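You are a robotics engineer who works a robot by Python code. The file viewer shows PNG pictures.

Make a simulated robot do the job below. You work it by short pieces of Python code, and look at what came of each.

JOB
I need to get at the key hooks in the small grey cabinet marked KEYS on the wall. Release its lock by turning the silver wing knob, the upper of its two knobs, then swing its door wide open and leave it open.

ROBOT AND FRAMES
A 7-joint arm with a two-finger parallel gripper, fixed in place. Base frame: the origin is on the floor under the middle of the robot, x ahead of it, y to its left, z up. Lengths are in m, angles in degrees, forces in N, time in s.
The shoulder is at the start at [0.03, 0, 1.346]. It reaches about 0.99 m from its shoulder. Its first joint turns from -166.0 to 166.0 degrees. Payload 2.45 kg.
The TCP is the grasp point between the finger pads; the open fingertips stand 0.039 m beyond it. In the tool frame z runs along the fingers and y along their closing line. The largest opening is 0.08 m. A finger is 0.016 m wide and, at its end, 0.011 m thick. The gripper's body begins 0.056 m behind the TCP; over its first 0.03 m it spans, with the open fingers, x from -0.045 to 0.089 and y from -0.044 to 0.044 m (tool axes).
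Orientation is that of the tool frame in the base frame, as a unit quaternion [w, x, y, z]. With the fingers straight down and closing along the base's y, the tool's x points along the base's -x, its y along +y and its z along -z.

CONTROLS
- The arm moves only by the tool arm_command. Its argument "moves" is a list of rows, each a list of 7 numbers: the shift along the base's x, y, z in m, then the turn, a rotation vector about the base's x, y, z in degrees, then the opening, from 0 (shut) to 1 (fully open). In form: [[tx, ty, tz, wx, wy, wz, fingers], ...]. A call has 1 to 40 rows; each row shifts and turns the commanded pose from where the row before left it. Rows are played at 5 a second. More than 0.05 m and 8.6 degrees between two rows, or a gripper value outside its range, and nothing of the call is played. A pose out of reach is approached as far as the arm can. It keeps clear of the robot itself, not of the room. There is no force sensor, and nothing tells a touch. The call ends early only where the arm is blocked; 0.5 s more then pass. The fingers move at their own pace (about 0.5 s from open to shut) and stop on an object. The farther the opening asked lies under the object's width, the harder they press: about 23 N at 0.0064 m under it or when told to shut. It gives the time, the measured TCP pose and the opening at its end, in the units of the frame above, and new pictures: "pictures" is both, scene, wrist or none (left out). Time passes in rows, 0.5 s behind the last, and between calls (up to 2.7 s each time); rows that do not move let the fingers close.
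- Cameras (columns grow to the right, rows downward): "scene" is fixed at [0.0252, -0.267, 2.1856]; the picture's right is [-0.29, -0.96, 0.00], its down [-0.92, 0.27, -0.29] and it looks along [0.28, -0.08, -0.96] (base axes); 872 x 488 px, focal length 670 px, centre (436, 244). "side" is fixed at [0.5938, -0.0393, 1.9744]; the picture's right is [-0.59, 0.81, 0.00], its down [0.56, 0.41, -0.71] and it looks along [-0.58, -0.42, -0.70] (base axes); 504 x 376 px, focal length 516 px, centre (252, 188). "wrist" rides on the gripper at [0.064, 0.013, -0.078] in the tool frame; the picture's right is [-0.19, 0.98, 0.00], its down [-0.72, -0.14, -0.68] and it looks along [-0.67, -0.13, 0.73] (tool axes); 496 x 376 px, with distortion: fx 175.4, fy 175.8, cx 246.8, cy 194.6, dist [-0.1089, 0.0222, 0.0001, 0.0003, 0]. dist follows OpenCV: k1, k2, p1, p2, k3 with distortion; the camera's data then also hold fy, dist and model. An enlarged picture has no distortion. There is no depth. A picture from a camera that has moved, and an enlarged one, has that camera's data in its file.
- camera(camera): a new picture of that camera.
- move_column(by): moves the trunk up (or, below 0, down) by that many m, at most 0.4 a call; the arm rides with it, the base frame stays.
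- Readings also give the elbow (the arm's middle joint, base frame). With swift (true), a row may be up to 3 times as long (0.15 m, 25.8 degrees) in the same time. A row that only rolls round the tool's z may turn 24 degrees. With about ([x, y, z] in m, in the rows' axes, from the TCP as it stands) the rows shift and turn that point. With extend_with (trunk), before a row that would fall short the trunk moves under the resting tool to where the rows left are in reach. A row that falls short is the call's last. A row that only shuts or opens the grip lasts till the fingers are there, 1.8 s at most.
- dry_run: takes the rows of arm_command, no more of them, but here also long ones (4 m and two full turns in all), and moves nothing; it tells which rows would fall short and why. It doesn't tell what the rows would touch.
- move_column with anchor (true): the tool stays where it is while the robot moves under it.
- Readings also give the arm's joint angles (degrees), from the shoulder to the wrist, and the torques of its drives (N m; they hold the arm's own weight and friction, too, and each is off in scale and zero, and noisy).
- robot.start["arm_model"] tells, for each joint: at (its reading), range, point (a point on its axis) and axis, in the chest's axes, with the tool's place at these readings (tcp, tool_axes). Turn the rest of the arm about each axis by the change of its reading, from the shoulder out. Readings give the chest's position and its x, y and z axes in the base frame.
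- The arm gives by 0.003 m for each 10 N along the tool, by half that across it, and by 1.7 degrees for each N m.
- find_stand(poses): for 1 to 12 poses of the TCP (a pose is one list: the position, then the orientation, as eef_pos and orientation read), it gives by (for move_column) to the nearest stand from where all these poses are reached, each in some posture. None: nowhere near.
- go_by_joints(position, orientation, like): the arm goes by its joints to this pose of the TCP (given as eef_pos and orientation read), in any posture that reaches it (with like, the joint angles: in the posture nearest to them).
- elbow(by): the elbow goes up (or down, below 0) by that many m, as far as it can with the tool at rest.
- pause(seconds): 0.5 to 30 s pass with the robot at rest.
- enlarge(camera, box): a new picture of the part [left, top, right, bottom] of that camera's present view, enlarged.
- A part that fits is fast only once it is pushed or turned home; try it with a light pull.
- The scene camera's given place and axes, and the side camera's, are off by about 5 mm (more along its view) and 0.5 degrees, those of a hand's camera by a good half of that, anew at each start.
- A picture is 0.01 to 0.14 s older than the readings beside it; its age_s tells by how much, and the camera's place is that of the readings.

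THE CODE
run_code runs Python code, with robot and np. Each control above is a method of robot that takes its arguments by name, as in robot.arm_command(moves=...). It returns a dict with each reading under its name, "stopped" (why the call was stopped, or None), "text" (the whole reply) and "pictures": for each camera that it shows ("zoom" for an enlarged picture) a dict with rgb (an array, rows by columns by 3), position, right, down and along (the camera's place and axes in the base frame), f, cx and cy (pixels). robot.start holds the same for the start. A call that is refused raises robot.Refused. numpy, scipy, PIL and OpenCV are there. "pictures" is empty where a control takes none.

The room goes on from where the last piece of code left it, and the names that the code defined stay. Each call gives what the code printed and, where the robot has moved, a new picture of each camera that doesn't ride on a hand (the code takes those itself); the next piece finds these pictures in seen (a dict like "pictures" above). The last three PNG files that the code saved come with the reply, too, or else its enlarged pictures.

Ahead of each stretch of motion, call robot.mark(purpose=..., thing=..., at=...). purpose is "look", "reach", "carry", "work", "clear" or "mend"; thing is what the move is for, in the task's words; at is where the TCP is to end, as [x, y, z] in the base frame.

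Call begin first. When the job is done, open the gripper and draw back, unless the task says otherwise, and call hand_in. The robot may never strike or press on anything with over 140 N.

Request:
begin()

```text
The code runs in /workdir/runs/start0.
time: 0.0
eef_pos: [-0.0704, -0.4841, 1.5272]
orientation: [0.0, 0.0, 1.0, -0.001]
finger_gap: 0.0799
joint angles: [96.1, 11.2, -6.9, 85.7, 1.3, 83.2, -103.0]
joint torques: [0.29, -18.7, 0.08, -10.66, 0.19, 0.34, 0.13]
elbow: [0.0125, -0.1151, 1.7376]
trunk travel left (down, up): [-0.375, 0.165]
chest position: [0.0004, -0.0009, 1.3455]
chest axes: [[1.0, 0.0003, -0.0002], [-0.0003, 1.0, 0.0001], [0.0002, -0.0001, 1.0]]
at 0 s; pictures: scene, side
```

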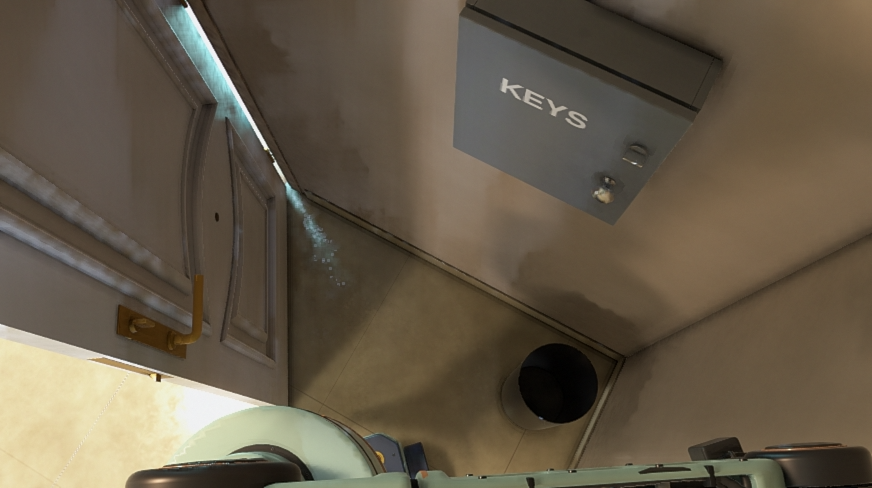

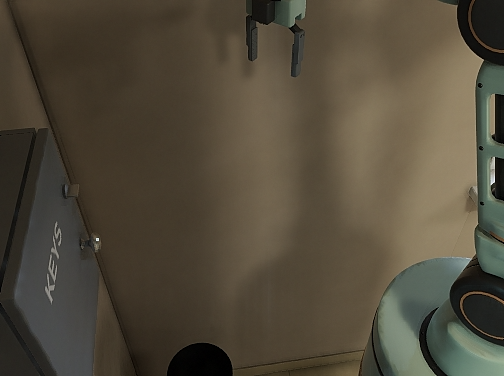

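```python
import json
from PIL import Image
print({k:v for k,v in robot.start.items() if k not in('pictures','text')})
print(robot.start['pictures'].keys())
for k,p in robot.start['pictures'].items():
    print(k,{a:b for a,b in p.items() if a!='rgb'})
z1=robot.enlarge(camera='scene',box=[570,120,700,240])
z2=robot.enlarge(camera='side',box=[35,165,125,275])
z3=robot.camera(camera='wrist')
for n,z in(('z1',z1),('z2',z2),('z3',z3)):
    for k,p in z['pictures'].items():
        print(k,p['rgb'].shape,{a:b for a,b in p.items() if a!='rgb'})
        Image.fromarray(p['rgb']).save(n+'.png')
```

```text
{'stopped': None, 'time': 0.0, 'eef_pos': [-0.0704, -0.4841, 1.5272], 'orientation': [0.0, 0.0, 1.0, -0.001], 'finger_gap': 0.0799, 'joint angles': [96.1, 11.2, -6.9, 85.7, 1.3, 83.2, -103.0], 'joint torques': [0.29, -18.7, 0.08, -10.66, 0.19, 0.34, 0.13], 'elbow': [0.0125, -0.1151, 1.7376], 'trunk travel left (down, up)': [-0.375, 0.165], 'chest position': [0.0004, -0.0009, 1.3455], 'chest axes': [[1.0, 0.0003, -0.0002], [-0.0003, 1.0, 0.0001], [0.0002, -0.0001, 1.0]], 'arm_model': {'at': [96.08, 11.24, -6.9, 85.7, 1.35, 83.15, -103.02], 'range': [[-164.0, 164.0], [-84.0, 118.0], [-147.0, 147.0], [2.0, 147.0], [-164.0, 164.0], [-115.0, 115.0], [-172.0, 172.0]], 'point': [[0.0298, 0.0001, -0.1729], [0.0298, 0.0001, 0.0003], [0.0272, -0.0234, 0.1196], [0.0125, -0.1162, 0.3905], [-0.0144, -0.2369, 0.4154], [-0.0713, -0.4832, 0.3851], [-0.0713, -0.4832, 0.3151]], 'axis': [[0.0002, -0.0001, -1.0], [0.9944, -0.1059, 0.0002], [-0.0208, -0.1936, 0.9809], [0.9747, -0.2223, -0.0232], [-0.2235, -0.9674, -0.1192], [0.9743, -0.2251, 0.0001], [0.0001, 0.0, -1.0]], 'slides': [False, False, False, False, False, False, False], 'tcp': [-0.0713, -0.4832, 0.1814], 'tool_axes': [[-1.0, -0.0002,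 -0.0001], [-0.0002, 1.0, 0.0], [0.0001, 0.0, -1.0]]}}
dict_keys(['scene', 'wrist', 'side'])
scene {'position': array([ 0.0252, -0.267 ,  2.1856]), 'right': array([-0.2859, -0.9583,  0.    ]), 'down': array([-0.9159,  0.2732, -0.2941]), 'along': array([ 0.2818, -0.0841, -0.9558]), 'f': 670.4, 'cx': 436.0, 'cy': 244.0, 'age_s': 0.089}
wrist {'position': array([-0.1344, -0.4709,  1.6052]), 'right': array([0.1916, 0.9814, 0.0011]), 'down': array([ 0.7191, -0.1412,  0.6803]), 'along': array([ 0.668 , -0.1296, -0.7329]), 'f': 175.4, 'cx': 246.8, 'cy': 194.6, 'fy': 175.8, 'dist': array([-1.089e-01,  2.220e-02,  1.000e-04,  3.000e-04,  0.000e+00]), 'model': 'radial', 'age_s': 0.03}
side {'position': array([ 0.5938, -0.0393,  1.9744]), 'right': array([-0.5916,  0.8062,  0.    ]), 'down': array([ 0.564 ,  0.4139, -0.7146]), 'along': array([-0.5761, -0.4227, -0.6996]), 'f': 516.5, 'cx': 252.0, 'cy': 188.0, 'age_s': 0.099}
zoom (488, 872, 3) {'position': array([ 0.0252, -0.267 ,  2.1856]), 'right': array([-0.2859, -0.9583,  0.    ]), 'down': array([-0.9159,  0.2732, -0.2941]), 'along': array([ 0.2818, -0.0841, -0.9558]), 'f': 2726.2, 'cx': -373.3, 'cy': 504.3, 'age_s': 0.089}
zoom (376, 504, 3) {'position': array([ 0.5938, -0.0393,  1.9744]), 'right': array([-0.5916,  0.8062,  0.    ]), 'down': array([ 0.564 ,  0.4139, -0.7146]), 'along': array([-0.5761, -0.4227, -0.6996]), 'f': 1765.6, 'cx': 839.9, 'cy': 78.6, 'age_s': 0.099}
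wrist (376, 496, 3) {'position': array([-0.1344, -0.4709,  1.6052]), 'right': array([0.1916, 0.9814, 0.0011]), 'down': array([ 0.7191, -0.1412,  0.6803]), 'along': array([ 0.668 , -0.1296, -0.7329]), 'f': 175.4, 'cx': 246.8, 'cy': 194.6, 'fy': 175.8, 'dist': array([-1.089e-01,  2.220e-02,  1.000e-04,  3.000e-04,  0.000e+00]), 'model': 'radial', 'age_s': 0.03}
at 0 s; pictures: z1.png, z2.png, z3.png
```

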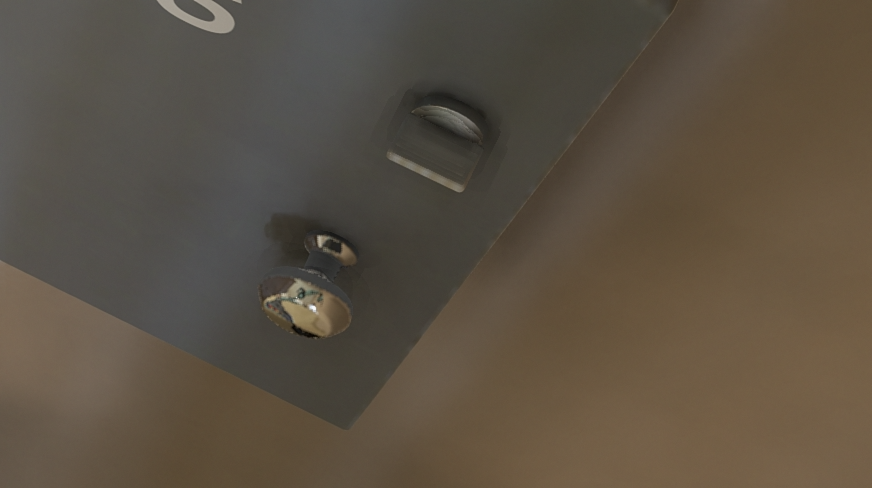

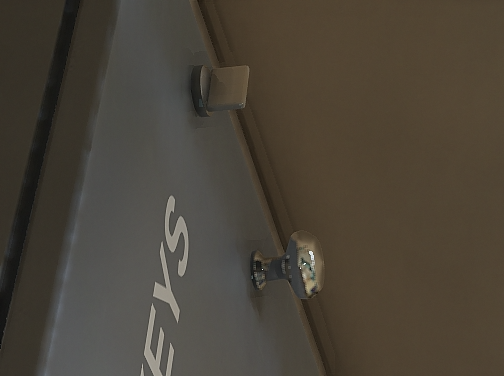

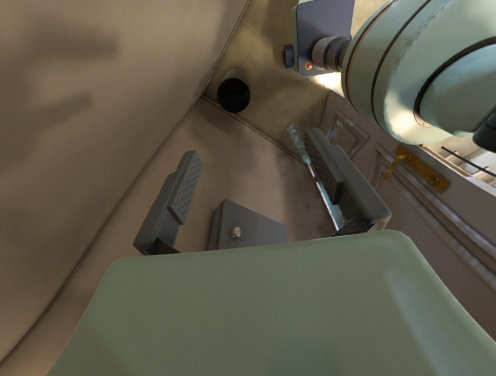

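```python
def zoom(cam,box,name,gain=1.0):
    z=robot.enlarge(camera=cam,box=box)['pictures']['zoom']
    im=np.clip(255*(z['rgb']/255.)**(1/gain),0,255).astype(np.uint8)
    Image.fromarray(im).save(name+'.png')
    print(name,z['rgb'].shape,z['f'],z['cx'],z['cy'])
    return z
def ray(p,u,v):
    d=np.array(p['along'])+np.array(p['right'])*(u-p['cx'])/p['f']+np.array(p['down'])*(v-p['cy'])/p.get('fy',p['f'])
    return np.array(p['position']),d/np.linalg.norm(d)
def tri(*rays):
    A=np.zeros((3,3));b=np.zeros(3)
    for o,d in rays:
        M=np.eye(3)-np.outer(d,d);A+=M;b+=M@o
    x=np.linalg.solve(A,b)
    return x,[float(np.linalg.norm(np.cross(x-o,d))) for o,d in rays]
def proj(p,x):
    d=np.array(x)-np.array(p['position']);z=d@p['along']
    return np.array([p['cx']+p['f']*(d@p['right'])/z,p['cy']+p.get('fy',p['f'])*(d@p['down'])/z])
def hit(r,p0,n):
    o,d=r;return o+d*((np.array(p0)-o)@n)/(d@n)
a1=zoom('scene',[550,130,696,212],'a1',1.5)
a2=zoom('side',[35,175,147,259],'a2',1.6)
a3=zoom('scene',[420,0,760,235],'a3',1.4)
```

```text
a1 (488, 872, 3) 3989.6 -676.9 678.4
a2 (376, 504, 3) 2312.1 972.7 58.2
a3 (488, 872, 3) 1392.1 116.2 506.7
at 0 s; pictures: a1.png, a2.png, a3.png
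```

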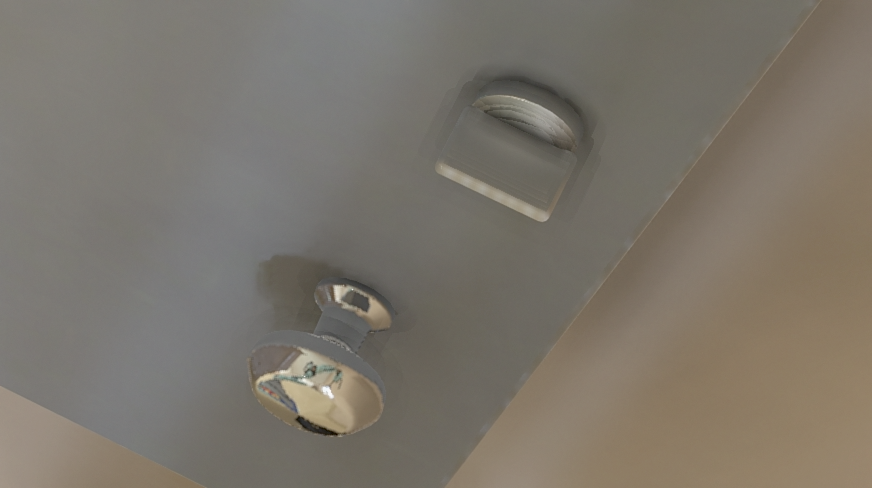

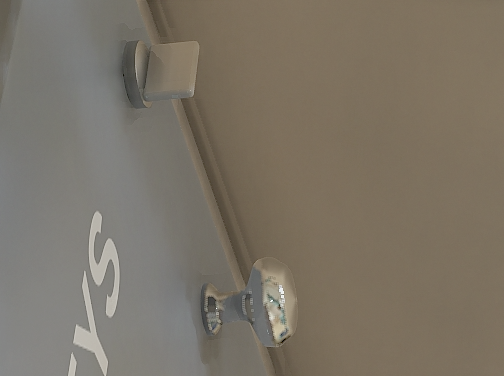

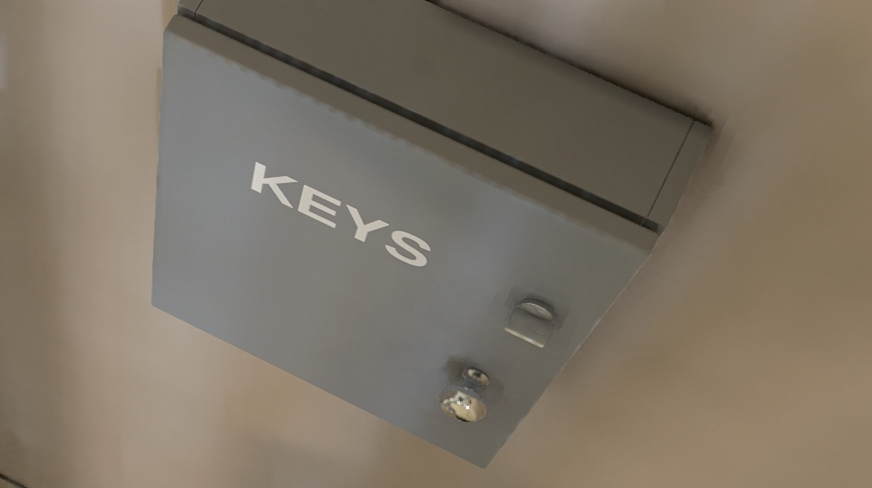

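```python
b1=zoom('side',[0,110,200,376],'b1',1.7)
b2=zoom('side',[0,215,120,305],'b2',1.7)
b3=zoom('scene',[480,65,626,147],'b3',1.4)
```

```text
b1 (376, 504, 3) 730.1 356.2 110.3
b2 (376, 504, 3) 2157.9 1052.8 -112.8
b3 (488, 872, 3) 3989.6 -260.3 1065.3
at 0 s; pictures: b1.png, b2.png, b3.png
```

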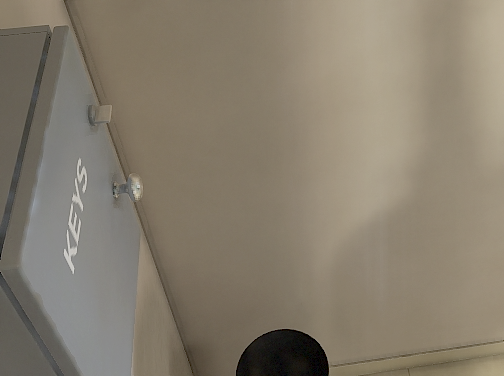

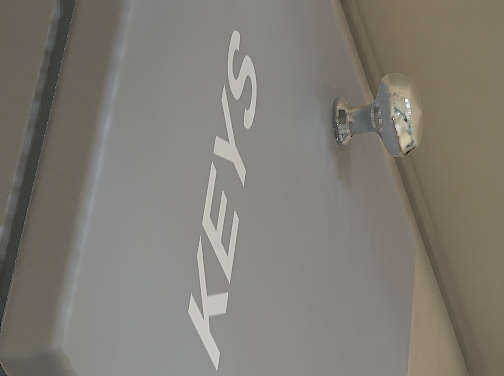

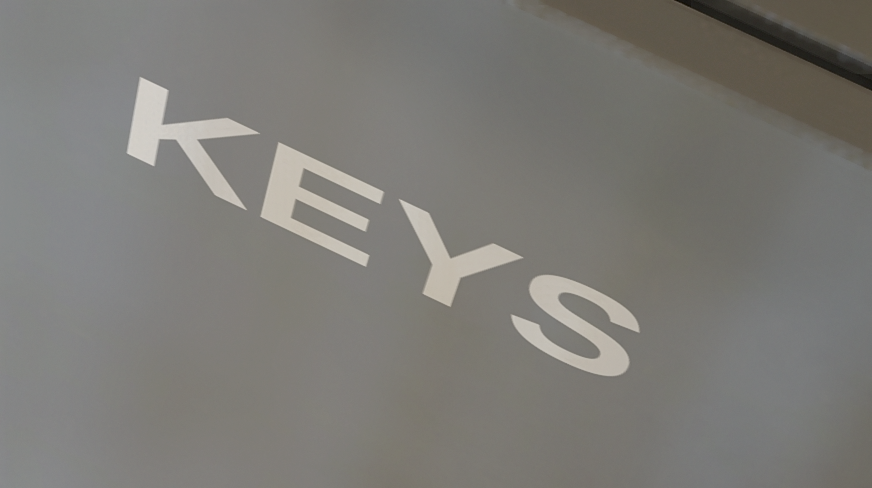

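```python
np.set_printoptions(precision=4,suppress=True)
P={}
def T(n,*a):
    x,e=tri(*[ray(*q) for q in a]);P[n]=x;print(n,x,np.round(e,4))
T('K_tl',(b3,140,77),(b2,188,311))
T('K_bl',(b3,126,153),(b2,217,370))
T('K_tr',(b3,260,133),(b2,200,236))
T('K_br',(b3,247,210),(b2,228,292))
T('E_tl',(b3,279,142),(b2,202,223))
T('E_bl',(b3,260,216),(b2,230,283))
T('Y_tr',(b3,523,257),(b2,226,84))
T('door_TR',(a3,655,248),(b1,69,27))
T('door_TL',(a3,165,30),(b1,19,270))
T('door_BR',(a3,485,468),(b1,141,229))
T('wing_fl',(a1,437,160),(a2,193,92))
T('wing_fr',(a1,549,211),(a2,199,42))
T('wing_bl',(a1,467,107),(a2,144,96))
T('wing_br',(a1,577,154),(a2,152,45))
T('knob_head',(a1,316,384),(a2,272,302))
T('knob_base',(a1,354,305),(a2,211,308))
T('wing_base',(a1,527,118),(a2,136,74))
```

```text
K_tl [ 0.4426 -0.482   1.4164] [0.0011 0.0011]
K_bl [ 0.4426 -0.4819  1.384 ] [0.0012 0.0012]
K_tr [ 0.4222 -0.5027  1.416 ] [0.0012 0.0012]
K_br [ 0.4212 -0.5035  1.3837] [0.0012 0.0012]
E_tl [ 0.4187 -0.5058  1.4165] [0.0011 0.0011]
E_bl [ 0.4187 -0.5056  1.3841] [0.0013 0.0013]
Y_tr [ 0.377  -0.5467  1.4169] [0.0014 0.0014]
door_TR [ 0.2819 -0.6474  1.501 ] [0.0038 0.0038]
door_TL [ 0.4946 -0.435   1.4971] [0.0025 0.0025]
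door_BR [ 0.2787 -0.6452  1.1438] [0.0019 0.0019]
wing_fl [ 0.2978 -0.5955  1.4031] [0.0018 0.0018]
wing_fr [ 0.2799 -0.6139  1.4029] [0.002 0.002]
wing_bl [ 0.3085 -0.6075  1.4021] [0.0008 0.0008]
wing_br [ 0.2908 -0.625   1.4032] [0.0013 0.0013]
knob_head [ 0.2932 -0.5969  1.2831] [0.0013 0.0013]
knob_base [ 0.3096 -0.6127  1.2841] [0.0013 0.0013]
wing_base [ 0.3027 -0.6192  1.4014] [0.0009 0.0009]
at 0 s; pictures: none, as the robot has not moved
```

```python
c1=zoom('side',[220,0,340,90],'c1',1.6)
c2=zoom('wrist',[110,100,410,300],'c2',1.4)
c3=zoom('scene',[400,0,546,82],'c3',1.6)
sc=robot.start['pictures']['scene'];sd=robot.start['pictures']['side']
for n,(u,v) in dict(corner=(625,358),wall_l=(305,195),doorhinge=(288,190),doorfree=(288,405),wallr=(575,465),bin=(545,395)).items():
    print(n,hit(ray(sc,u,v),[0,0,0],np.array([0,0,1.])))
e=np.array(robot.start['eef_pos'])
for dy in(-.04,.04):
  for dz in (0,-.039):
    print(dy,dz,proj(c1,e+[0,dy,dz]))
```

```text
c1 (376, 504, 3) 2157.9 135.0 785.4
c2 (375, 496, 3) 258.7 224.0 178.2
c3 (488, 872, 3) 3989.6 215.8 1452.1
corner [ 0.124  -0.9359  0.    ]
wall_l [ 0.9717 -0.0724  0.    ]
doorhinge [ 1.0069 -0.0197  0.    ]
doorfree [ 0.2913  0.1441 -0.    ]
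wallr [-0.1397 -0.6671  0.    ]
bin [ 0.0873 -0.6484  0.    ]
-0.04 0 [140.0206 172.6144]
-0.04 -0.039 [139.873  255.4618]
0.04 0 [300.8136 231.153 ]
0.04 -0.039 [295.7525 315.3477]
at 0 s; pictures: c1.png, c2.png, c3.png
```

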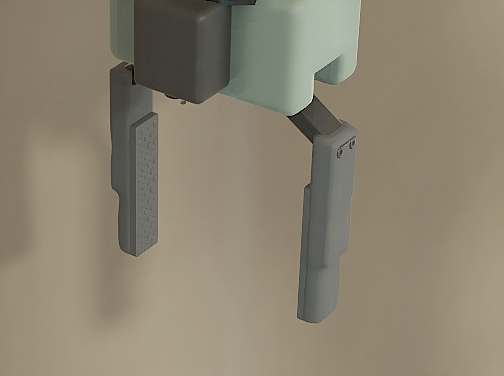

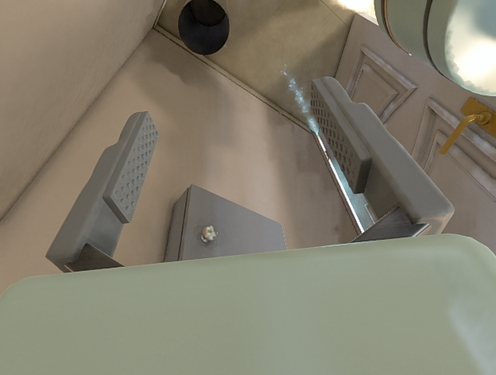

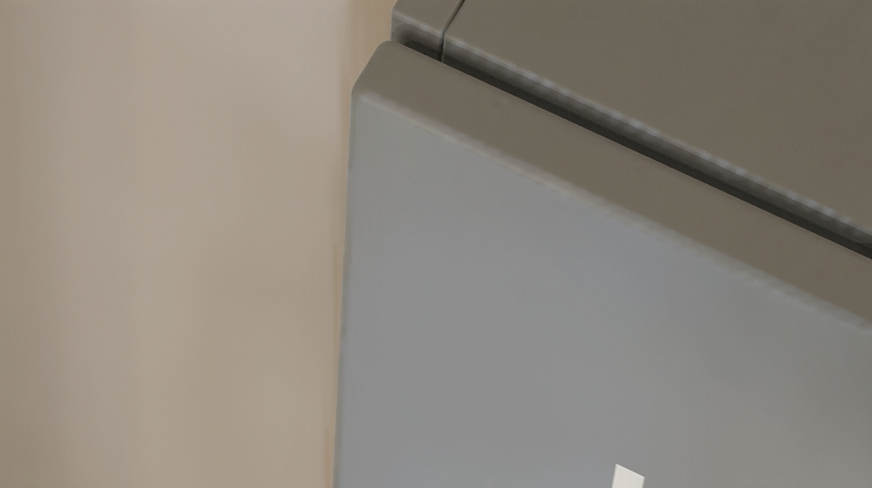

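```python
from scipy.spatial.transform import Rotation as Rot, Slerp
Z=np.array([0,0,1.])
# direction of horizontal edges
def hdir(p,a,b,z):
    A=hit(ray(p,*a),[0,0,z],Z);B=hit(ray(p,*b),[0,0,z],Z);d=B-A
    return A,B,np.degrees(np.arctan2(d[1],d[0]))
print(hdir(a3,(152,303),(485,468),1.144))
print(hdir(a3,(178,14),(659,234),1.50))
print(hdir(b3,(140,77),(523,257),1.4165))
print(hdir(b2,(188,311),(226,84),1.4165))
print(hdir(b1,(0,268),(55,27),1.50))
d1=zoom('side',[0,285,120,375],'d1',2.0)
r=np.array([-0.709,-0.705,0]);r/=np.linalg.norm(r);n=np.cross(r,Z);print(r,n)
for k,v in P.items(): print(k,round(v@r,4),round(v@n,4),round(v[2],4))
def q2R(q): return Rot.from_quat([q[1],q[2],q[3],q[0]])
def R2q(R):
    q=R.as_quat();return [q[3],q[0],q[1],q[2]]
RB=Rot.from_matrix(np.c_[r,-Z,-n]);RA=Rot.from_matrix(np.c_[-r,Z,-n])
R0=q2R(robot.start['orientation']);p0=np.array(robot.start['eef_pos'])
wing=(P['wing_fl']+P['wing_fr'])/2
for Rg in (RB,RA):
    pre=wing+n*0.08
    rows=[list(pre-p0)+list((Rg*R0.inv()).as_rotvec(degrees=True))+[0.4],list(-n*0.05)+[0,0,0,0.4]]
    for s in (1,-1):
        d=robot.dry_run(moves=rows+[[0,0,0]+list(-n*90*s)+[0]])
        print(d['text'])
```

```text
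(array([ 0.4913, -0.4367,  1.144 ]), array([ 0.2797, -0.6468,  1.144 ]), np.float64(-135.20537815823337))
(array([ 0.5028, -0.4468,  1.5   ]), array([ 0.2922, -0.6573,  1.5   ]), np.float64(-135.01586177721532))
(array([ 0.4433, -0.483 ,  1.4165]), array([ 0.3781, -0.5481,  1.4165]), np.float64(-135.01442195872585))
(array([ 0.4422, -0.4807,  1.4165]), array([ 0.3764, -0.5455,  1.4165]), np.float64(-135.43554146895437))
(array([ 0.5018, -0.443 ,  1.5   ]), array([ 0.2896, -0.6553,  1.5   ]), np.float64(-134.98855839075193))
d1 (376, 504, 3) 2157.9 1052.8 -405.2
[-0.7091 -0.7051  0.    ] [-0.7051  0.7091  0.    ]
K_tl 0.026 -0.6538 1.4164
K_bl 0.026 -0.6538 1.384
K_tr 0.0551 -0.6541 1.416
K_br 0.0564 -0.654 1.3837
E_tl 0.0598 -0.6539 1.4165
E_bl 0.0596 -0.6537 1.3841
Y_tr 0.1182 -0.6535 1.4169
door_TR 0.2566 -0.6579 1.501
door_TL -0.044 -0.6572 1.4971
door_BR 0.2573 -0.654 1.1438
wing_fl 0.2087 -0.6322 1.4031
wing_fr 0.2344 -0.6326 1.4029
wing_bl 0.2096 -0.6483 1.4021
wing_br 0.2345 -0.6482 1.4032
knob_head 0.213 -0.63 1.2831
knob_base 0.2125 -0.6528 1.2841
wing_base 0.222 -0.6525 1.4014
every row is in reach
every row is in reach
every row is in reach
every row is in reach
at 0 s; pictures: scene, side, d1.png
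```

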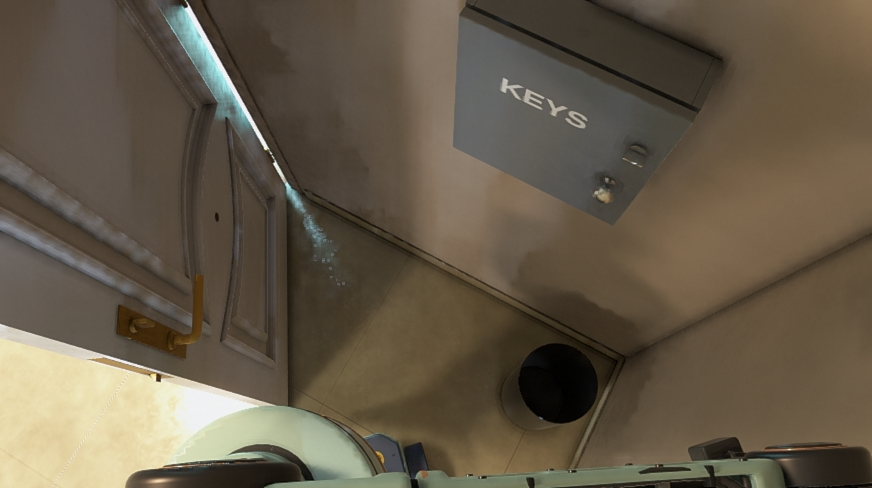

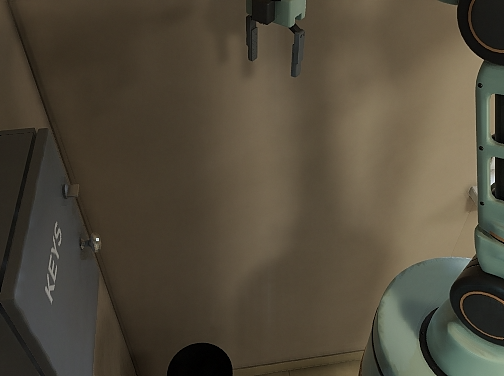

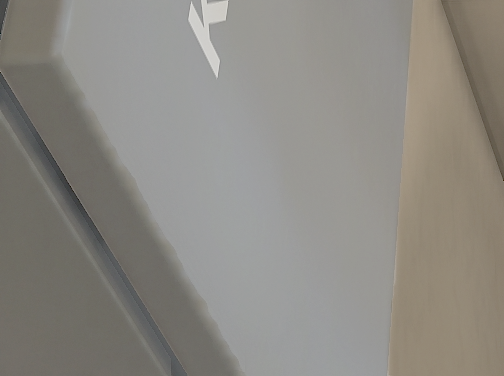

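```python
am=robot.start['arm_model'];q0=np.array(am['at']);rng=np.array(am['range'])
pts=np.array(am['point']);axs=np.array(am['axis']);axs/=np.linalg.norm(axs,axis=1)[:,None]
chest=np.array(robot.start['chest position'])
def fk(q,ch=None):
    ch=chest if ch is None else ch
    R=np.eye(3);t=np.zeros(3);J=[];
    for i in range(7):
        p=R@pts[i]+t;a=R@axs[i];J.append((p+ch,a))
        Ri=Rot.from_rotvec(a*np.radians(q[i]-q0[i])).as_matrix()
        t=Ri@(t-p)+p;R=Ri@R
    return R@np.array(am['tcp'])+t+ch,Rot.from_matrix(R@np.array(am['tool_axes']).T),J
def ik(q,p,Rg):
    q=q.copy()
    for it in range(30):
        x,R,J=fk(q)
        e=np.r_[p-x,(Rg*R.inv()).as_rotvec()]
        if np.linalg.norm(e)<1e-5:break
        M=np.array([np.r_[np.cross(a,x-o),a] for o,a in J]).T
        q+=np.degrees(M.T@np.linalg.solve(M@M.T+1e-5*np.eye(6),e))
    return q
def track(q,p,Rg,N=20):
    x,R,_=fk(q);S=Slerp([0,1],Rot.concatenate([R,Rg]))
    for s in np.linspace(0,1,N+1)[1:]:q=ik(q,x+(p-x)*s,S(s))
    return q
ang=np.radians(-135.1);r=np.array([np.cos(ang),np.sin(ang),0]);n=np.cross(r,Z)
RB=Rot.from_matrix(np.c_[r,-Z,-n]);RA=Rot.from_matrix(np.c_[-r,Z,-n])
for k,v in P.items(): print(k,round(v@r,4),round(v@n,4),round(v[2],4))
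hinge=P['door_TL']-n*0.015
for nm,Rg in(('B',RB),('A',RA)):
    q=track(q0,wing+n*0.035,Rg);print(nm,q.round(0),fk(q)[2][3][0])
    kp=P['knob_head']+n*0.03
    q=track(q,kp,Rg);print(' knob',q.round(0),fk(q)[2][3][0])
    for th in range(15,121,15):
        Rz=Rot.from_rotvec(-Z*np.radians(th))
        kk=hinge+Rz.apply(P['knob_head']-hinge)
        Rt=Rot.from_rotvec(-Z*np.radians(th*0.7))
        q=track(q,kk+Rt.apply(n*0.03),Rt*Rg,4);print('  ',th,kk.round(3),q.round(0),fk(q)[2][3][0].round(2),fk(q)[2][5][0].round(2))
d2=zoom('side',[0,313,84,376],'d2',2.2)
```

```text
K_tl 0.0268 -0.6538 1.4164
K_bl 0.0267 -0.6537 1.384
K_tr 0.0558 -0.6541 1.416
K_br 0.0571 -0.654 1.3837
E_tl 0.0605 -0.6538 1.4165
E_bl 0.0604 -0.6537 1.3841
Y_tr 0.1189 -0.6534 1.4169
door_TR 0.2573 -0.6576 1.501
door_TL -0.0433 -0.6572 1.4971
door_BR 0.258 -0.6537 1.1438
wing_fl 0.2094 -0.632 1.4031
wing_fr 0.2351 -0.6324 1.4029
wing_bl 0.2103 -0.6481 1.4021
wing_br 0.2352 -0.648 1.4032
knob_head 0.2136 -0.6298 1.2831
knob_base 0.2132 -0.6525 1.2841
wing_base 0.2227 -0.6522 1.4014
B [  87.   25.   10.  122.  142.   61. -254.] [ 0.0483 -0.2096  1.6953]
 knob [  85.   41.    9.  122.  145.   72. -265.] [ 0.0618 -0.2939  1.6272]
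   15 [ 0.261 -0.537  1.283] [  84.   37.   11.  137.  160.   81. -274.] [ 0.07 -0.27  1.65] [ 0.13 -0.34  1.28]
   30 [ 0.246 -0.471  1.283] [  79.   35.   15.  148.  179.   93. -279.] [ 0.09 -0.26  1.65] [ 0.15 -0.26  1.28]
   45 [ 0.248 -0.403  1.283] [  71.   38.   25.  155.  206.  105. -279.] [ 0.13 -0.26  1.65] [ 0.19 -0.18  1.28]
   60 [ 0.268 -0.338  1.283] [  62.   42.   38.  154.  236.  116. -276.] [ 0.19 -0.25  1.62] [ 0.26 -0.1   1.28]
   75 [ 0.304 -0.28   1.283] [  52.   48.   47.  144.  260.  123. -274.] [ 0.25 -0.24  1.6 ] [ 0.34 -0.05  1.28]
   90 [ 0.354 -0.234  1.283] [  44.   53.   50.  130.  275.  128. -275.] [ 0.29 -0.21  1.57] [ 0.43 -0.01  1.28]
   105 [ 0.414 -0.202  1.283] [  37.   58.   49.  113.  282.  134. -278.] [ 0.33 -0.19  1.54] [0.53 0.   1.28]
   120 [ 0.48  -0.186  1.283] [  31.   64.   47.   92.  283.  139. -285.] [ 0.37 -0.17  1.5 ] [ 0.63 -0.01  1.28]
A [ 87.  26.  11. 122. 142.  60. -74.] [ 0.0467 -0.2099  1.6952]
 knob [ 86.  41.  10. 122. 145.  72. -86.] [ 0.0597 -0.2943  1.6269]
   15 [ 0.261 -0.537  1.283] [ 84.  37.  11. 137. 160.  81. -94.] [ 0.07 -0.27  1.65] [ 0.13 -0.34  1.28]
   30 [ 0.246 -0.471  1.283] [ 80.  35.  16. 148. 179.  93. -99.] [ 0.09 -0.26  1.65] [ 0.15 -0.26  1.28]
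   45 [ 0.248 -0.403  1.283] [  72.   38.   26.  155.  206.  105. -100.] [ 0.13 -0.26  1.65] [ 0.19 -0.18  1.28]
   60 [ 0.268 -0.338  1.283] [ 62.  43.  39. 154. 236. 116. -97.] [ 0.19 -0.25  1.62] [ 0.26 -0.1   1.28]
   75 [ 0.304 -0.28   1.283] [ 53.  48.  48. 144. 260. 123. -94.] [ 0.25 -0.24  1.6 ] [ 0.34 -0.05  1.28]
   90 [ 0.354 -0.234  1.283] [ 44.  53.  50. 130. 275. 129. -95.] [ 0.29 -0.22  1.57] [ 0.43 -0.01  1.28]
   105 [ 0.414 -0.202  1.283] [ 37.  58.  50. 113. 282. 134. -98.] [ 0.33 -0.19  1.54] [0.53 0.   1.28]
   120 [ 0.48  -0.186  1.283] [  31.   64.   47.   92.  283.  140. -105.] [ 0.37 -0.17  1.5 ] [ 0.63 -0.01  1.28]
d2 (376, 504, 3) 3082.8 1504.0 -746.0
at 0 s; pictures: d2.png
```

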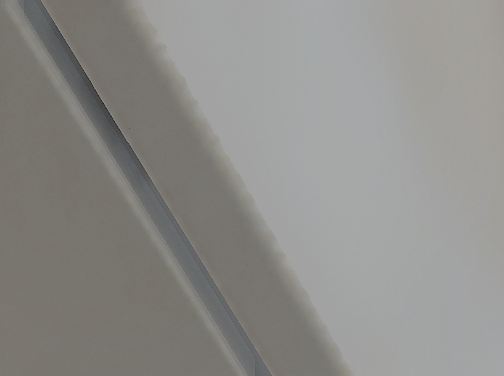

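```python
e1=zoom('scene',[0,170,480,440],'e1',1.5)
e2=zoom('wrist',[300,60,496,260],'e2',1.3)
e3=zoom('scene',[60,260,260,400],'e3',1.5)
```

```text
e1 (488, 872, 3) 1211.7 788.0 133.7
e2 (375, 496, 3) 289.0 6.3 251.7
e3 (488, 872, 3) 2336.8 1398.1 -55.8
at 0 s; pictures: e1.png, e2.png, e3.png
```

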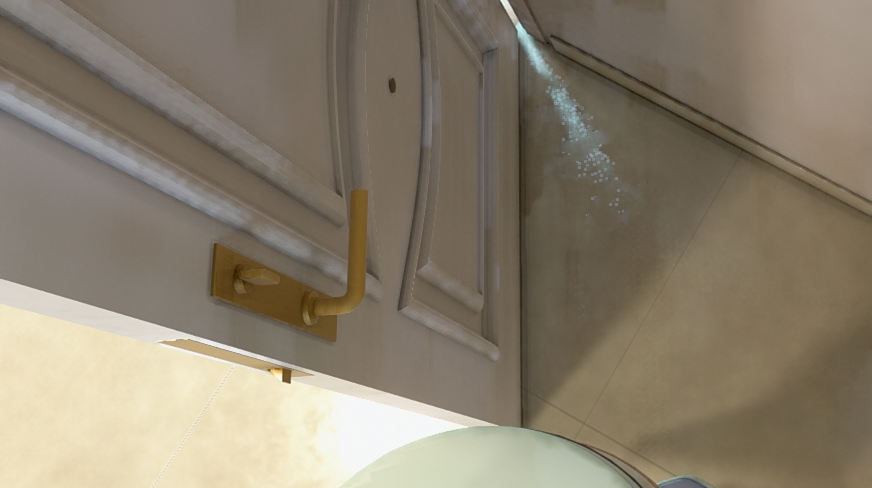

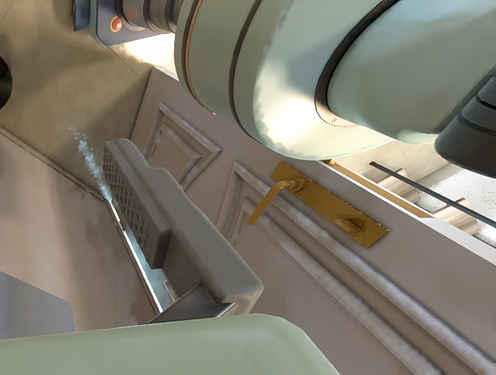

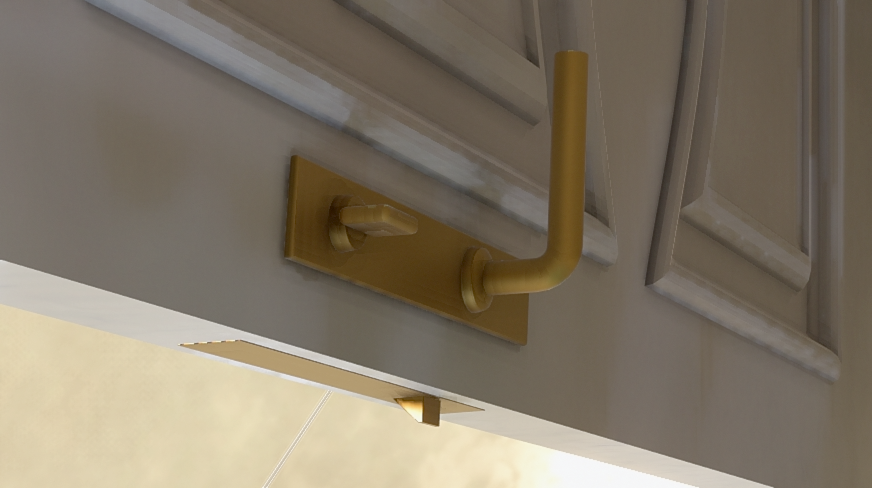

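```python
A=hit(ray(e1,520,60),[0,0,0.01],Z);B=hit(ray(e1,522,420),[0,0,0.01],Z)
dd=(B-A)/np.linalg.norm(B-A);nd=np.cross(Z,dd);print(A,B,dd,nd)
print('edge',hit(ray(e1,0,280),A,nd),hit(ray(e1,500,425),A,nd))
T('lever_tip',(e3,571,52),(e2,250,222))
T('lever_root',(e3,476,279),(e2,298,184))
T('thumb',(e3,385,219),(e2,343,225))
T('plate_top',(e3,293,155),(e2,367,248))
T('plate_top2',(e3,285,258),(e2,388,231))
for k in('lever_tip','lever_root','thumb','plate_top','plate_top2'):print(k,(P[k]-A)@nd)
RD=(A,nd)
def sim(dz,lagf,pitch,Rg,thmax=105):
    global chest
    chest=np.array(robot.start['chest position'])+[0,0,dz]
    q=track(np.array([87,25,10,122,-38,-61,-74.]),wing+n*0.035,RB);print('wing',q.round(0),fk(q)[2][3][0].round(2))
    Rp=Rot.from_rotvec(-r*np.radians(pitch))*Rg
    q=track(q,P['knob_head']-Rp.apply([0,0,.035]),Rp);print(' knob',q.round(0),Rp.apply([0,0,1]))
    for th in range(15,thmax+1,15):
        Rz=Rot.from_rotvec(-Z*np.radians(th))
        kk=hinge+Rz.apply(P['knob_head']-hinge)
        Rt=Rot.from_rotvec(-Z*np.radians(th*(1-lagf)))*Rp
        q=track(q,kk-Rt.apply([0,0,.035]),Rt,4);J=fk(q)[2]
        print('  ',th,q.round(0),J[3][0].round(2),J[5][0].round(2),'clr',round((J[5][0]-A)@nd,3))
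sim(0.16,0,0,RB);sim(0.16,0.2,0,RB);sim(0,0,0,RB)
```

```text
[ 0.9548 -0.009   0.01  ] [0.2971 0.1379 0.01  ] [-0.976  0.218  0.   ] [-0.218 -0.976  0.   ]
edge [0.2803 0.1417 1.4775] [0.2784 0.1421 0.1797]
lever_tip [0.4383 0.0631 1.0011] [0.0044 0.0044]
lever_root [0.3342 0.1288 1.0056] [0.003 0.003]
thumb [0.3351 0.1123 1.1536] [0.0008 0.0008]
plate_top [0.3594 0.1295 1.1993] [0.0019 0.0019]
plate_top2 [0.3164 0.138  1.2012] [0.0007 0.0007]
lever_tip 0.042258365814095276
lever_root 0.0008050706944973844
thumb 0.016729198810823825
plate_top -0.005367909803444156
plate_top2 -0.0042712001809533185
wing [ 85.  47.   8. 121. -36. -76. -87.] [ 0.06 -0.32  1.76]
 knob [ 84.  63.   7. 114. -36. -84. -94.] [ 0.7059 -0.7083 -0.    ]
   15 [  84.   64.   13.  128.  -18.  -97. -104.] [ 0.08 -0.38  1.65] [ 0.14 -0.33  1.28] clr 0.49
   30 [  83.   69.   22.  137.    1. -114. -110.] [ 0.1  -0.39  1.62] [ 0.18 -0.24  1.28] clr 0.393
   45 [  80.   79.   36.  138.   20. -134. -112.] [ 0.12 -0.39  1.55] [ 0.25 -0.16  1.28] clr 0.305
   60 [  76.   92.   51.  132.   36. -152. -112.] [ 0.15 -0.39  1.46] [ 0.33 -0.11  1.28] clr 0.232
   75 [  71.  106.   65.  120.   44. -167. -109.] [ 0.19 -0.35  1.38] [ 0.42 -0.07  1.28] clr 0.179
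   90 [  62.  117.   80.  104.   45. -178. -106.] [ 0.23 -0.3   1.32] [ 0.52 -0.07  1.28] clr 0.149
   105 [  51.  122.   96.   83.   43. -182. -104.] [ 0.28 -0.24  1.29] [ 0.62 -0.08  1.28] clr 0.145
wing [ 85.  47.   8. 121. -36. -76. -87.] [ 0.06 -0.32  1.76]
 knob [ 84.  63.   7. 114. -36. -84. -94.] [ 0.7059 -0.7083 -0.    ]
   15 [  85.   63.   11.  128.  -22.  -96. -103.] [ 0.07 -0.38  1.65] [ 0.13 -0.34  1.28] clr 0.499
   30 [  83.   68.   18.  138.   -7. -112. -110.] [ 0.09 -0.39  1.63] [ 0.16 -0.25  1.28] clr 0.406
   45 [  81.   77.   30.  142.    9. -130. -114.] [ 0.11 -0.39  1.57] [ 0.21 -0.17  1.28] clr 0.316
   60 [  77.   89.   44.  139.   24. -148. -115.] [ 0.15 -0.39  1.49] [ 0.28 -0.1   1.28] clr 0.235
   75 [  70.  101.   58.  129.   33. -162. -116.] [ 0.19 -0.36  1.41] [ 0.37 -0.05  1.28] clr 0.168
   90 [  62.  110.   70.  115.   37. -170. -116.] [ 0.24 -0.32  1.36] [ 0.46 -0.02  1.28] clr 0.119
   105 [  52.  113.   81.   96.   39. -173. -116.] [ 0.29 -0.27  1.34] [ 0.56 -0.02  1.28] clr 0.092
wing [ 87.  25.  10. 122. -38. -61. -74.] [ 0.05 -0.21  1.7 ]
 knob [ 85.  41.   9. 123. -35. -73. -85.] [ 0.7059 -0.7083 -0.    ]
   15 [ 82.  37.  12. 138. -12. -83. -96.] [ 0.08 -0.27  1.65] [ 0.14 -0.33  1.28] clr 0.49
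   30 [  75.   36.   19.  148.   15.  -95. -100.] [ 0.11 -0.26  1.65] [ 0.18 -0.24  1.28] clr 0.393
   45 [  66.   39.   31.  150.   48. -107.  -99.] [ 0.16 -0.25  1.64] [ 0.25 -0.16  1.28] clr 0.305
   60 [  57.   44.   41.  143.   78. -116.  -96.] [ 0.22 -0.24  1.62] [ 0.33 -0.11  1.28] clr 0.232
   75 [  49.   49.   44.  129.  100. -124.  -94.] [ 0.27 -0.23  1.59] [ 0.42 -0.07  1.28] clr 0.179
   90 [  42.   55.   44.  112.  115. -130.  -93.] [ 0.31 -0.21  1.56] [ 0.52 -0.07  1.28] clr 0.149
   105 [  35.   61.   42.   92.  126. -138.  -92.] [ 0.35 -0.19  1.52] [ 0.62 -0.08  1.28] clr 0.145
at 0 s; pictures: none, as the robot has not moved
```

```python
print({k:v for k,v in d.items() if k!='pictures'})
def swivel(q):
    x,R,J=fk(q);S=J[1][0];E=J[3][0];W=J[5][0]
    u=(W-S)/np.linalg.norm(W-S);up=Z-u*(u@Z);up/=np.linalg.norm(up);lf=np.cross(up,u)
    return np.degrees(np.arctan2((E-S)@lf,(E-S)@up))
def ik_sw(q,p,Rg,sw):
    q=q.copy()
    for it in range(40):
        x,R,J=fk(q);s=swivel(q)
        e=np.r_[p-x,(Rg*R.inv()).as_rotvec(),np.radians(sw-s)]
        if np.linalg.norm(e)<1e-5:break
        M=np.array([np.r_[np.cross(a,x-o),a] for o,a in J]).T
        g=np.array([(swivel(q+np.eye(7)[i]*.1)-s)/.1 for i in range(4)]+[0,0,0])
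        M=np.vstack([M,g]);dq=np.degrees(np.linalg.solve(M.T@M+1e-5*np.eye(7),M.T@e))
        q+=dq*min(1,15/np.abs(dq).max())
    return q
def segd(a,b,th):
    # least distance from arm segment to the cabinet door slab at angle th
    Rz=Rot.from_rotvec(-Z*np.radians(th));rr=Rz.apply(r);nn=Rz.apply(n);m=9
    for s in np.linspace(0,1,12):
        x=a+(b-a)*s-hinge;u=x@rr;z=(a+(b-a)*s)[2]
        m=min(m,np.linalg.norm([max(0,u-.3,-u),x@nn,max(0,z-1.5,1.144-z)]))
    return m
RU=Rot.from_matrix(np.c_[Z,r,-n]);print(np.linalg.det(np.c_[Z,r,-n]))
def sim(dz,lagf,pitch,Rg,sw0,mode,thmax=105):
    global chest
    print('--- dz',dz,'lag',lagf,'pitch',pitch,'sw',sw0,mode)
    chest=np.array(robot.start['chest position'])+[0,0,dz]
    q=ik_sw(np.array([87,25,10,122,-38,-61,-74.]),wing+n*0.035,RB,sw0);print('wing',q.round(0),fk(q)[2][3][0].round(2))
    Rp=Rot.from_rotvec(-r*np.radians(pitch))*Rg
    q=track(q,P['knob_head']-Rp.apply([0,0,.035]),Rp);print(' knob',q.round(0),Rp.apply([0,0,1]))
    for th in range(15,thmax+1,15):
        Rz=Rot.from_rotvec(-Z*np.radians(th))
        kk=hinge+Rz.apply(P['knob_head']-hinge)
        Rt=Rot.from_rotvec(-Z*np.radians(th*(1-lagf)))*Rp
        q=track(q,kk-Rt.apply([0,0,.035]),Rt,4)
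        if mode=='sw':q=ik_sw(q,kk-Rt.apply([0,0,.035]),Rt,sw0)
        J=fk(q)[2]
        if th in(15,45,75,105):print('  ',th,q.round(0),'sw',round(swivel(q)),J[3][0].round(2),J[5][0].round(2),'clr',round((J[5][0]-A)@nd,3),round((J[3][0]-A)@nd,3),round(segd(J[3][0],J[5][0],th),3))
for mode in('sw','mn'):
  for pitch in(0,35):
    for sw in (0,25):
        sim(0.16,0,pitch,RU,sw,mode)
```

```text
{'stopped': None, 'text': 'every row is in reach', 'every row is in reach': ''}
1.0
--- dz 0.16 lag 0 pitch 0 sw 0 sw
wing [ 78.  46.  -0. 121. -34. -79. -83.] [ 0.1  -0.31  1.76]
 knob [  58.   66.  -21.  114.  -21.  -96. -161.] [ 0.7059 -0.7083  0.    ]
   15 [  71.   62.   -0.  128.  -11. -100. -182.] sw 0 [ 0.15 -0.36  1.66] [ 0.14 -0.33  1.28] clr 0.49 0.516 0.263
   45 [  37.   65.    0.  138.   56. -104. -161.] sw 0 [ 0.34 -0.23  1.64] [ 0.25 -0.16  1.28] clr 0.305 0.351 0.237
   75 [  10.   62.    0.  120.  110.  -89. -178.] sw 0 [ 0.4  -0.07  1.66] [ 0.42 -0.07  1.28] clr 0.179 0.18 0.277
   105 [   8.   71.    0.   83.  139. -110. -197.] sw 0 [ 0.42 -0.06  1.6 ] [ 0.62 -0.08  1.28] clr 0.145 0.161 0.168
--- dz 0.16 lag 0 pitch 0 sw 25 sw
wing [ 52.  52. -32. 121. -25. -90. -63.] [ 0.23 -0.28  1.73]
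 knob [  35.   82.  -48.  114.    1. -101. -133.] [ 0.7059 -0.7083  0.    ]
   15 [  48.   67.  -23.  128.    3. -102. -159.] sw 25 [ 0.28 -0.3   1.63] [ 0.14 -0.33  1.28] clr 0.49 0.429 0.255
   45 [  13.   69.  -21.  138.   63.  -83. -149.] sw 25 [ 0.41 -0.1   1.62] [ 0.25 -0.16  1.28] clr 0.305 0.208 0.281
   75 [ -12.   67.  -24.  120.  123.  -69. -188.] sw 25 [0.41 0.07 1.63] [ 0.42 -0.07  1.28] clr 0.179 0.046 0.281
   105 [  -8.   74.  -24.   83.  153. -101. -211.] sw 25 [0.43 0.04 1.58] [ 0.62 -0.08  1.28] clr 0.145 0.066 0.23
--- dz 0.16 lag 0 pitch 35 sw 0 sw
wing [ 78.  46.  -0. 121. -34. -79. -83.] [ 0.1  -0.31  1.76]
 knob [  52.   50.  -28.  116.  -43.  -52. -146.] [ 0.5782 -0.5802 -0.5736]
   15 [  70.   41.   -0.  130.  -11.  -47. -178.] sw 0 [ 0.13 -0.28  1.78] [ 0.16 -0.37  1.42] clr 0.522 0.444 0.238
   45 [  43.   39.   -0.  145.   45.  -58. -177.] sw 0 [ 0.24 -0.2   1.8 ] [ 0.25 -0.21  1.42] clr 0.347 0.34 0.238
   75 [  16.   41.    0.  131.  109.  -57. -189.] sw 0 [ 0.31 -0.08  1.79] [ 0.4  -0.11  1.42] clr 0.22 0.214 0.233
   105 [  11.   52.   -0.   99.  147.  -79. -199.] sw 0 [ 0.37 -0.06  1.73] [ 0.58 -0.1   1.42] clr 0.174 0.182 0.174
--- dz 0.16 lag 0 pitch 35 sw 25 sw
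wing [ 52.  52. -32. 121. -25. -90. -63.] [ 0.23 -0.28  1.73]
 knob [  27.   72.  -62.  116.  -38.  -73. -118.] [ 0.5782 -0.5802 -0.5736]
   15 [  40.   48.  -34.  130.  -21.  -54. -149.] sw 25 [ 0.26 -0.22  1.75] [ 0.16 -0.37  1.42] clr 0.522 0.361 0.238
   45 [  11.   46.  -34.  145.   34.  -42. -152.] sw 25 [ 0.34 -0.08  1.76] [ 0.25 -0.21  1.42] clr 0.347 0.205 0.238
   75 [ -14.   48.  -34.  131.  128.  -37. -205.] sw 25 [0.35 0.05 1.75] [ 0.4  -0.11  1.42] clr 0.22 0.071 0.238
   105 [ -11.   57.  -30.   99.  168.  -71. -218.] sw 25 [0.38 0.05 1.7 ] [ 0.58 -0.1   1.42] clr 0.174 0.068 0.208
--- dz 0.16 lag 0 pitch 0 sw 0 mn
wing [ 78.  46.  -0. 121. -34. -79. -83.] [ 0.1  -0.31  1.76]
 knob [  58.   66.  -21.  114.  -21.  -96. -161.] [ 0.7059 -0.7083  0.    ]
   15 [  57.   64.  -14.  128.   -3. -102. -168.] sw 15 [ 0.23 -0.32  1.65] [ 0.14 -0.33  1.28] clr 0.49 0.466 0.256
   45 [  53.   67.   14.  138.   47. -116. -172.] sw -17 [ 0.27 -0.31  1.63] [ 0.25 -0.16  1.28] clr 0.305 0.44 0.178
   75 [  47.   74.   38.  120.   92. -127. -170.] sw -43 [ 0.32 -0.27  1.58] [ 0.42 -0.07  1.28] clr 0.179 0.397 0.096
   105 [  37.   82.   45.   83.  117. -136. -173.] sw -48 [ 0.37 -0.22  1.53] [ 0.62 -0.08  1.28] clr 0.145 0.333 0.025
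--- dz 0.16 lag 0 pitch 0 sw 25 mn
wing [ 52.  52. -32. 121. -25. -90. -63.] [ 0.23 -0.28  1.73]
 knob [  35.   82.  -48.  114.    1. -101. -133.] [ 0.7059 -0.7083  0.    ]
   15 [  30.   77.  -40.  128.   15.  -99. -137.] sw 48 [ 0.37 -0.22  1.57] [ 0.14 -0.33  1.28] clr 0.49 0.337 0.266
   45 [  18.   67.  -16.  138.   62.  -88. -152.] sw 19 [ 0.4  -0.13  1.63] [ 0.25 -0.16  1.28] clr 0.305 0.243 0.281
   75 [  12.   62.    2.  120.  109.  -91. -177.] sw -2 [ 0.4  -0.08  1.66] [ 0.42 -0.07  1.28] clr 0.179 0.189 0.272
   105 [  12.   71.    6.   83.  136. -113. -193.] sw -6 [ 0.42 -0.08  1.6 ] [ 0.62 -0.08  1.28] clr 0.145 0.185 0.152
--- dz 0.16 lag 0 pitch 35 sw 0 mn
wing [ 78.  46.  -0. 121. -34. -79. -83.] [ 0.1  -0.31  1.76]
 knob [  52.   50.  -28.  116.  -43.  -52. -146.] [ 0.5782 -0.5802 -0.5736]
   15 [  44.   46.  -29.  130.  -20.  -52. -153.] sw 21 [ 0.24 -0.23  1.76] [ 0.16 -0.37  1.42] clr 0.522 0.374 0.238
   45 [  15.   44.  -29.  145.   37.  -44. -157.] sw 21 [ 0.32 -0.1   1.77] [ 0.25 -0.21  1.42] clr 0.347 0.228 0.238
   75 [  -5.   44.  -24.  131.  121.  -43. -198.] sw 17 [0.34 0.01 1.77] [ 0.4  -0.11  1.42] clr 0.22 0.114 0.238
   105 [   1.   53.  -14.   99.  156.  -75. -207.] sw 11 [ 0.38 -0.01  1.72] [ 0.58 -0.1   1.42] clr 0.174 0.131 0.19
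--- dz 0.16 lag 0 pitch 35 sw 25 mn
wing [ 52.  52. -32. 121. -25. -90. -63.] [ 0.23 -0.28  1.73]
 knob [  27.   72.  -62.  116.  -38.  -73. -118.] [ 0.5782 -0.5802 -0.5736]
   15 [  18.   68.  -61.  130.  -26.  -66. -117.] sw 57 [ 0.38 -0.15  1.64] [ 0.16 -0.37  1.42] clr 0.522 0.265 0.238
   45 [ -11.   65.  -58.  145.    5.  -32. -109.] sw 53 [0.41 0.04 1.66] [ 0.25 -0.21  1.42] clr 0.347 0.075 0.238
   75 [-38.  74. -65. 131.  24.  26. -94.] sw 63 [0.36 0.21 1.6 ] [ 0.4  -0.11  1.42] clr 0.22 -0.089 0.238
   105 [-33.  81. -69.  99.  26.  75. -73.] sw 68 [0.39 0.19 1.56] [ 0.58 -0.1   1.42] clr 0.174 -0.067 0.234
at 0 s; pictures: none, as the robot has not moved
```

```python
wc=(P['wing_fl']+P['wing_fr'])/2;wc[2]=1.400
pre=wc+n*0.11
robot.mark(purpose='reach',thing='silver wing knob',at=list(map(float,pre)))
s=robot.move_column(by=0.15,anchor=True);print(s['text'])
chest=np.array(s['chest position']);qa=np.array(s['joint angles'])
qg=ik_sw(np.array([70,46,-10,121,-34,-79,-80.]),pre,RB,8);print(qg.round(1))
for t in np.linspace(0,1,11):
    x,R,J=fk(qa+(qg-qa)*t);tip=x+R.apply([0,0,.04])
    print(round(t,1),x.round(3),'tip r,n',round(tip@r,3),round(tip@n,3),'off line',np.linalg.norm(np.cross(x-p0,(pre-p0)/np.linalg.norm(pre-p0))).round(3))
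```

```text
time: 2.8
eef_pos: [-0.0703, -0.4845, 1.5265]
orientation: [0.0, 0.0, 1.0, -0.001]
finger_gap: 0.0799
joint angles: [96.3, 15.7, -6.6, 103.3, 2.0, 61.2, -103.6]
joint torques: [0.38, -19.34, -0.09, -9.85, 0.07, 0.13, 0.24]
elbow: [0.0116, -0.146, 1.874]
trunk travel left (down, up): [-0.525, 0.015]
chest position: [-0.0003, 0.0002, 1.4964]
chest axes: [[1.0, 0.0003, -0.0001], [-0.0003, 1.0, 0.0001], [0.0001, -0.0001, 1.0]]
[ 74.1  43.4 -11.4 131.  -36.9 -89.8 -80.1]
0.0 [-0.072 -0.483  1.527] tip r,n 0.392 -0.291 off line 0.001
0.1 [-0.075 -0.519  1.49 ] tip r,n 0.426 -0.317 off line 0.049
0.2 [-0.07  -0.553  1.46 ] tip r,n 0.453 -0.347 off line 0.089
0.3 [-0.055 -0.583  1.435] tip r,n 0.468 -0.383 off line 0.119
0.4 [-0.03  -0.606  1.417] tip r,n 0.47 -0.423 off line 0.138
0.5 [ 0.005 -0.621  1.403] tip r,n 0.456 -0.464 off line 0.145
0.6 [ 0.046 -0.626  1.393] tip r,n 0.429 -0.502 off line 0.14
0.7 [ 0.092 -0.618  1.387] tip r,n 0.388 -0.534 off line 0.121
0.8 [ 0.137 -0.598  1.386] tip r,n 0.336 -0.556 off line 0.09
0.9 [ 0.178 -0.567  1.391] tip r,n 0.279 -0.566 off line 0.048
1.0 [ 0.211 -0.527  1.4  ] tip r,n 0.222 -0.562 off line 0.0
at 3 s; pictures: scene, side
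```

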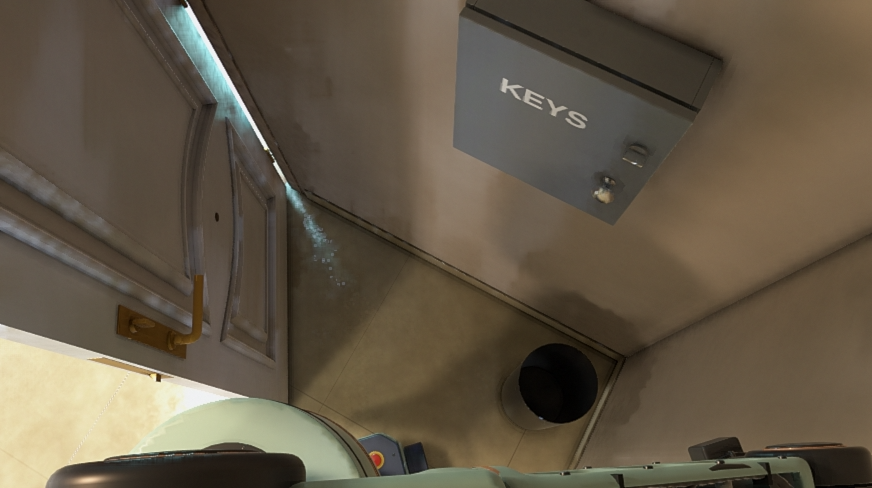

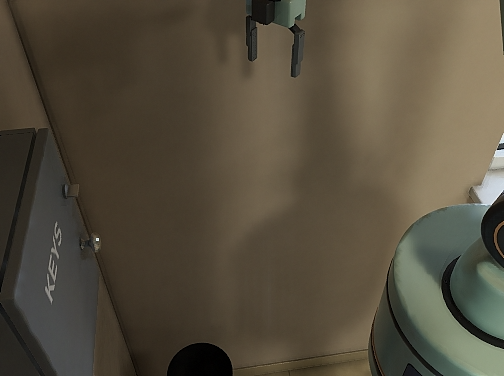

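```python
qg=ik_sw(qg,pre,RB,12);print(qg.round(1))
s=robot.go_by_joints(position=list(map(float,pre)),orientation=list(map(float,R2q(RB))),like=list(map(float,qg)));print(s['text'])
w=robot.camera(camera='wrist')['pictures']['wrist'];Image.fromarray(w['rgb']).save('w.png')
```

```text
[ 69.2  44.3 -16.8 131.  -35.4 -92.  -77.1]
time: 7.4
eef_pos: [0.2116, -0.5274, 1.4002]
orientation: [-0.271, 0.268, -0.654, 0.654]
finger_gap: 0.0799
joint angles: [70.7, 44.0, -15.2, 131.0, -35.9, -91.3, -77.8]
joint torques: [0.05, -24.19, -1.19, -4.27, 0.43, -0.99, 0.21]
elbow: [0.1235, -0.296, 1.7604]
trunk travel left (down, up): [-0.525, 0.015]
chest position: [0.0, 0.0, 1.4969]
chest axes: [[1.0, -0.0003, -0.0002], [0.0003, 1.0, 0.0002], [0.0002, -0.0002, 1.0]]
at 7 s; pictures: scene, side, w.png
```

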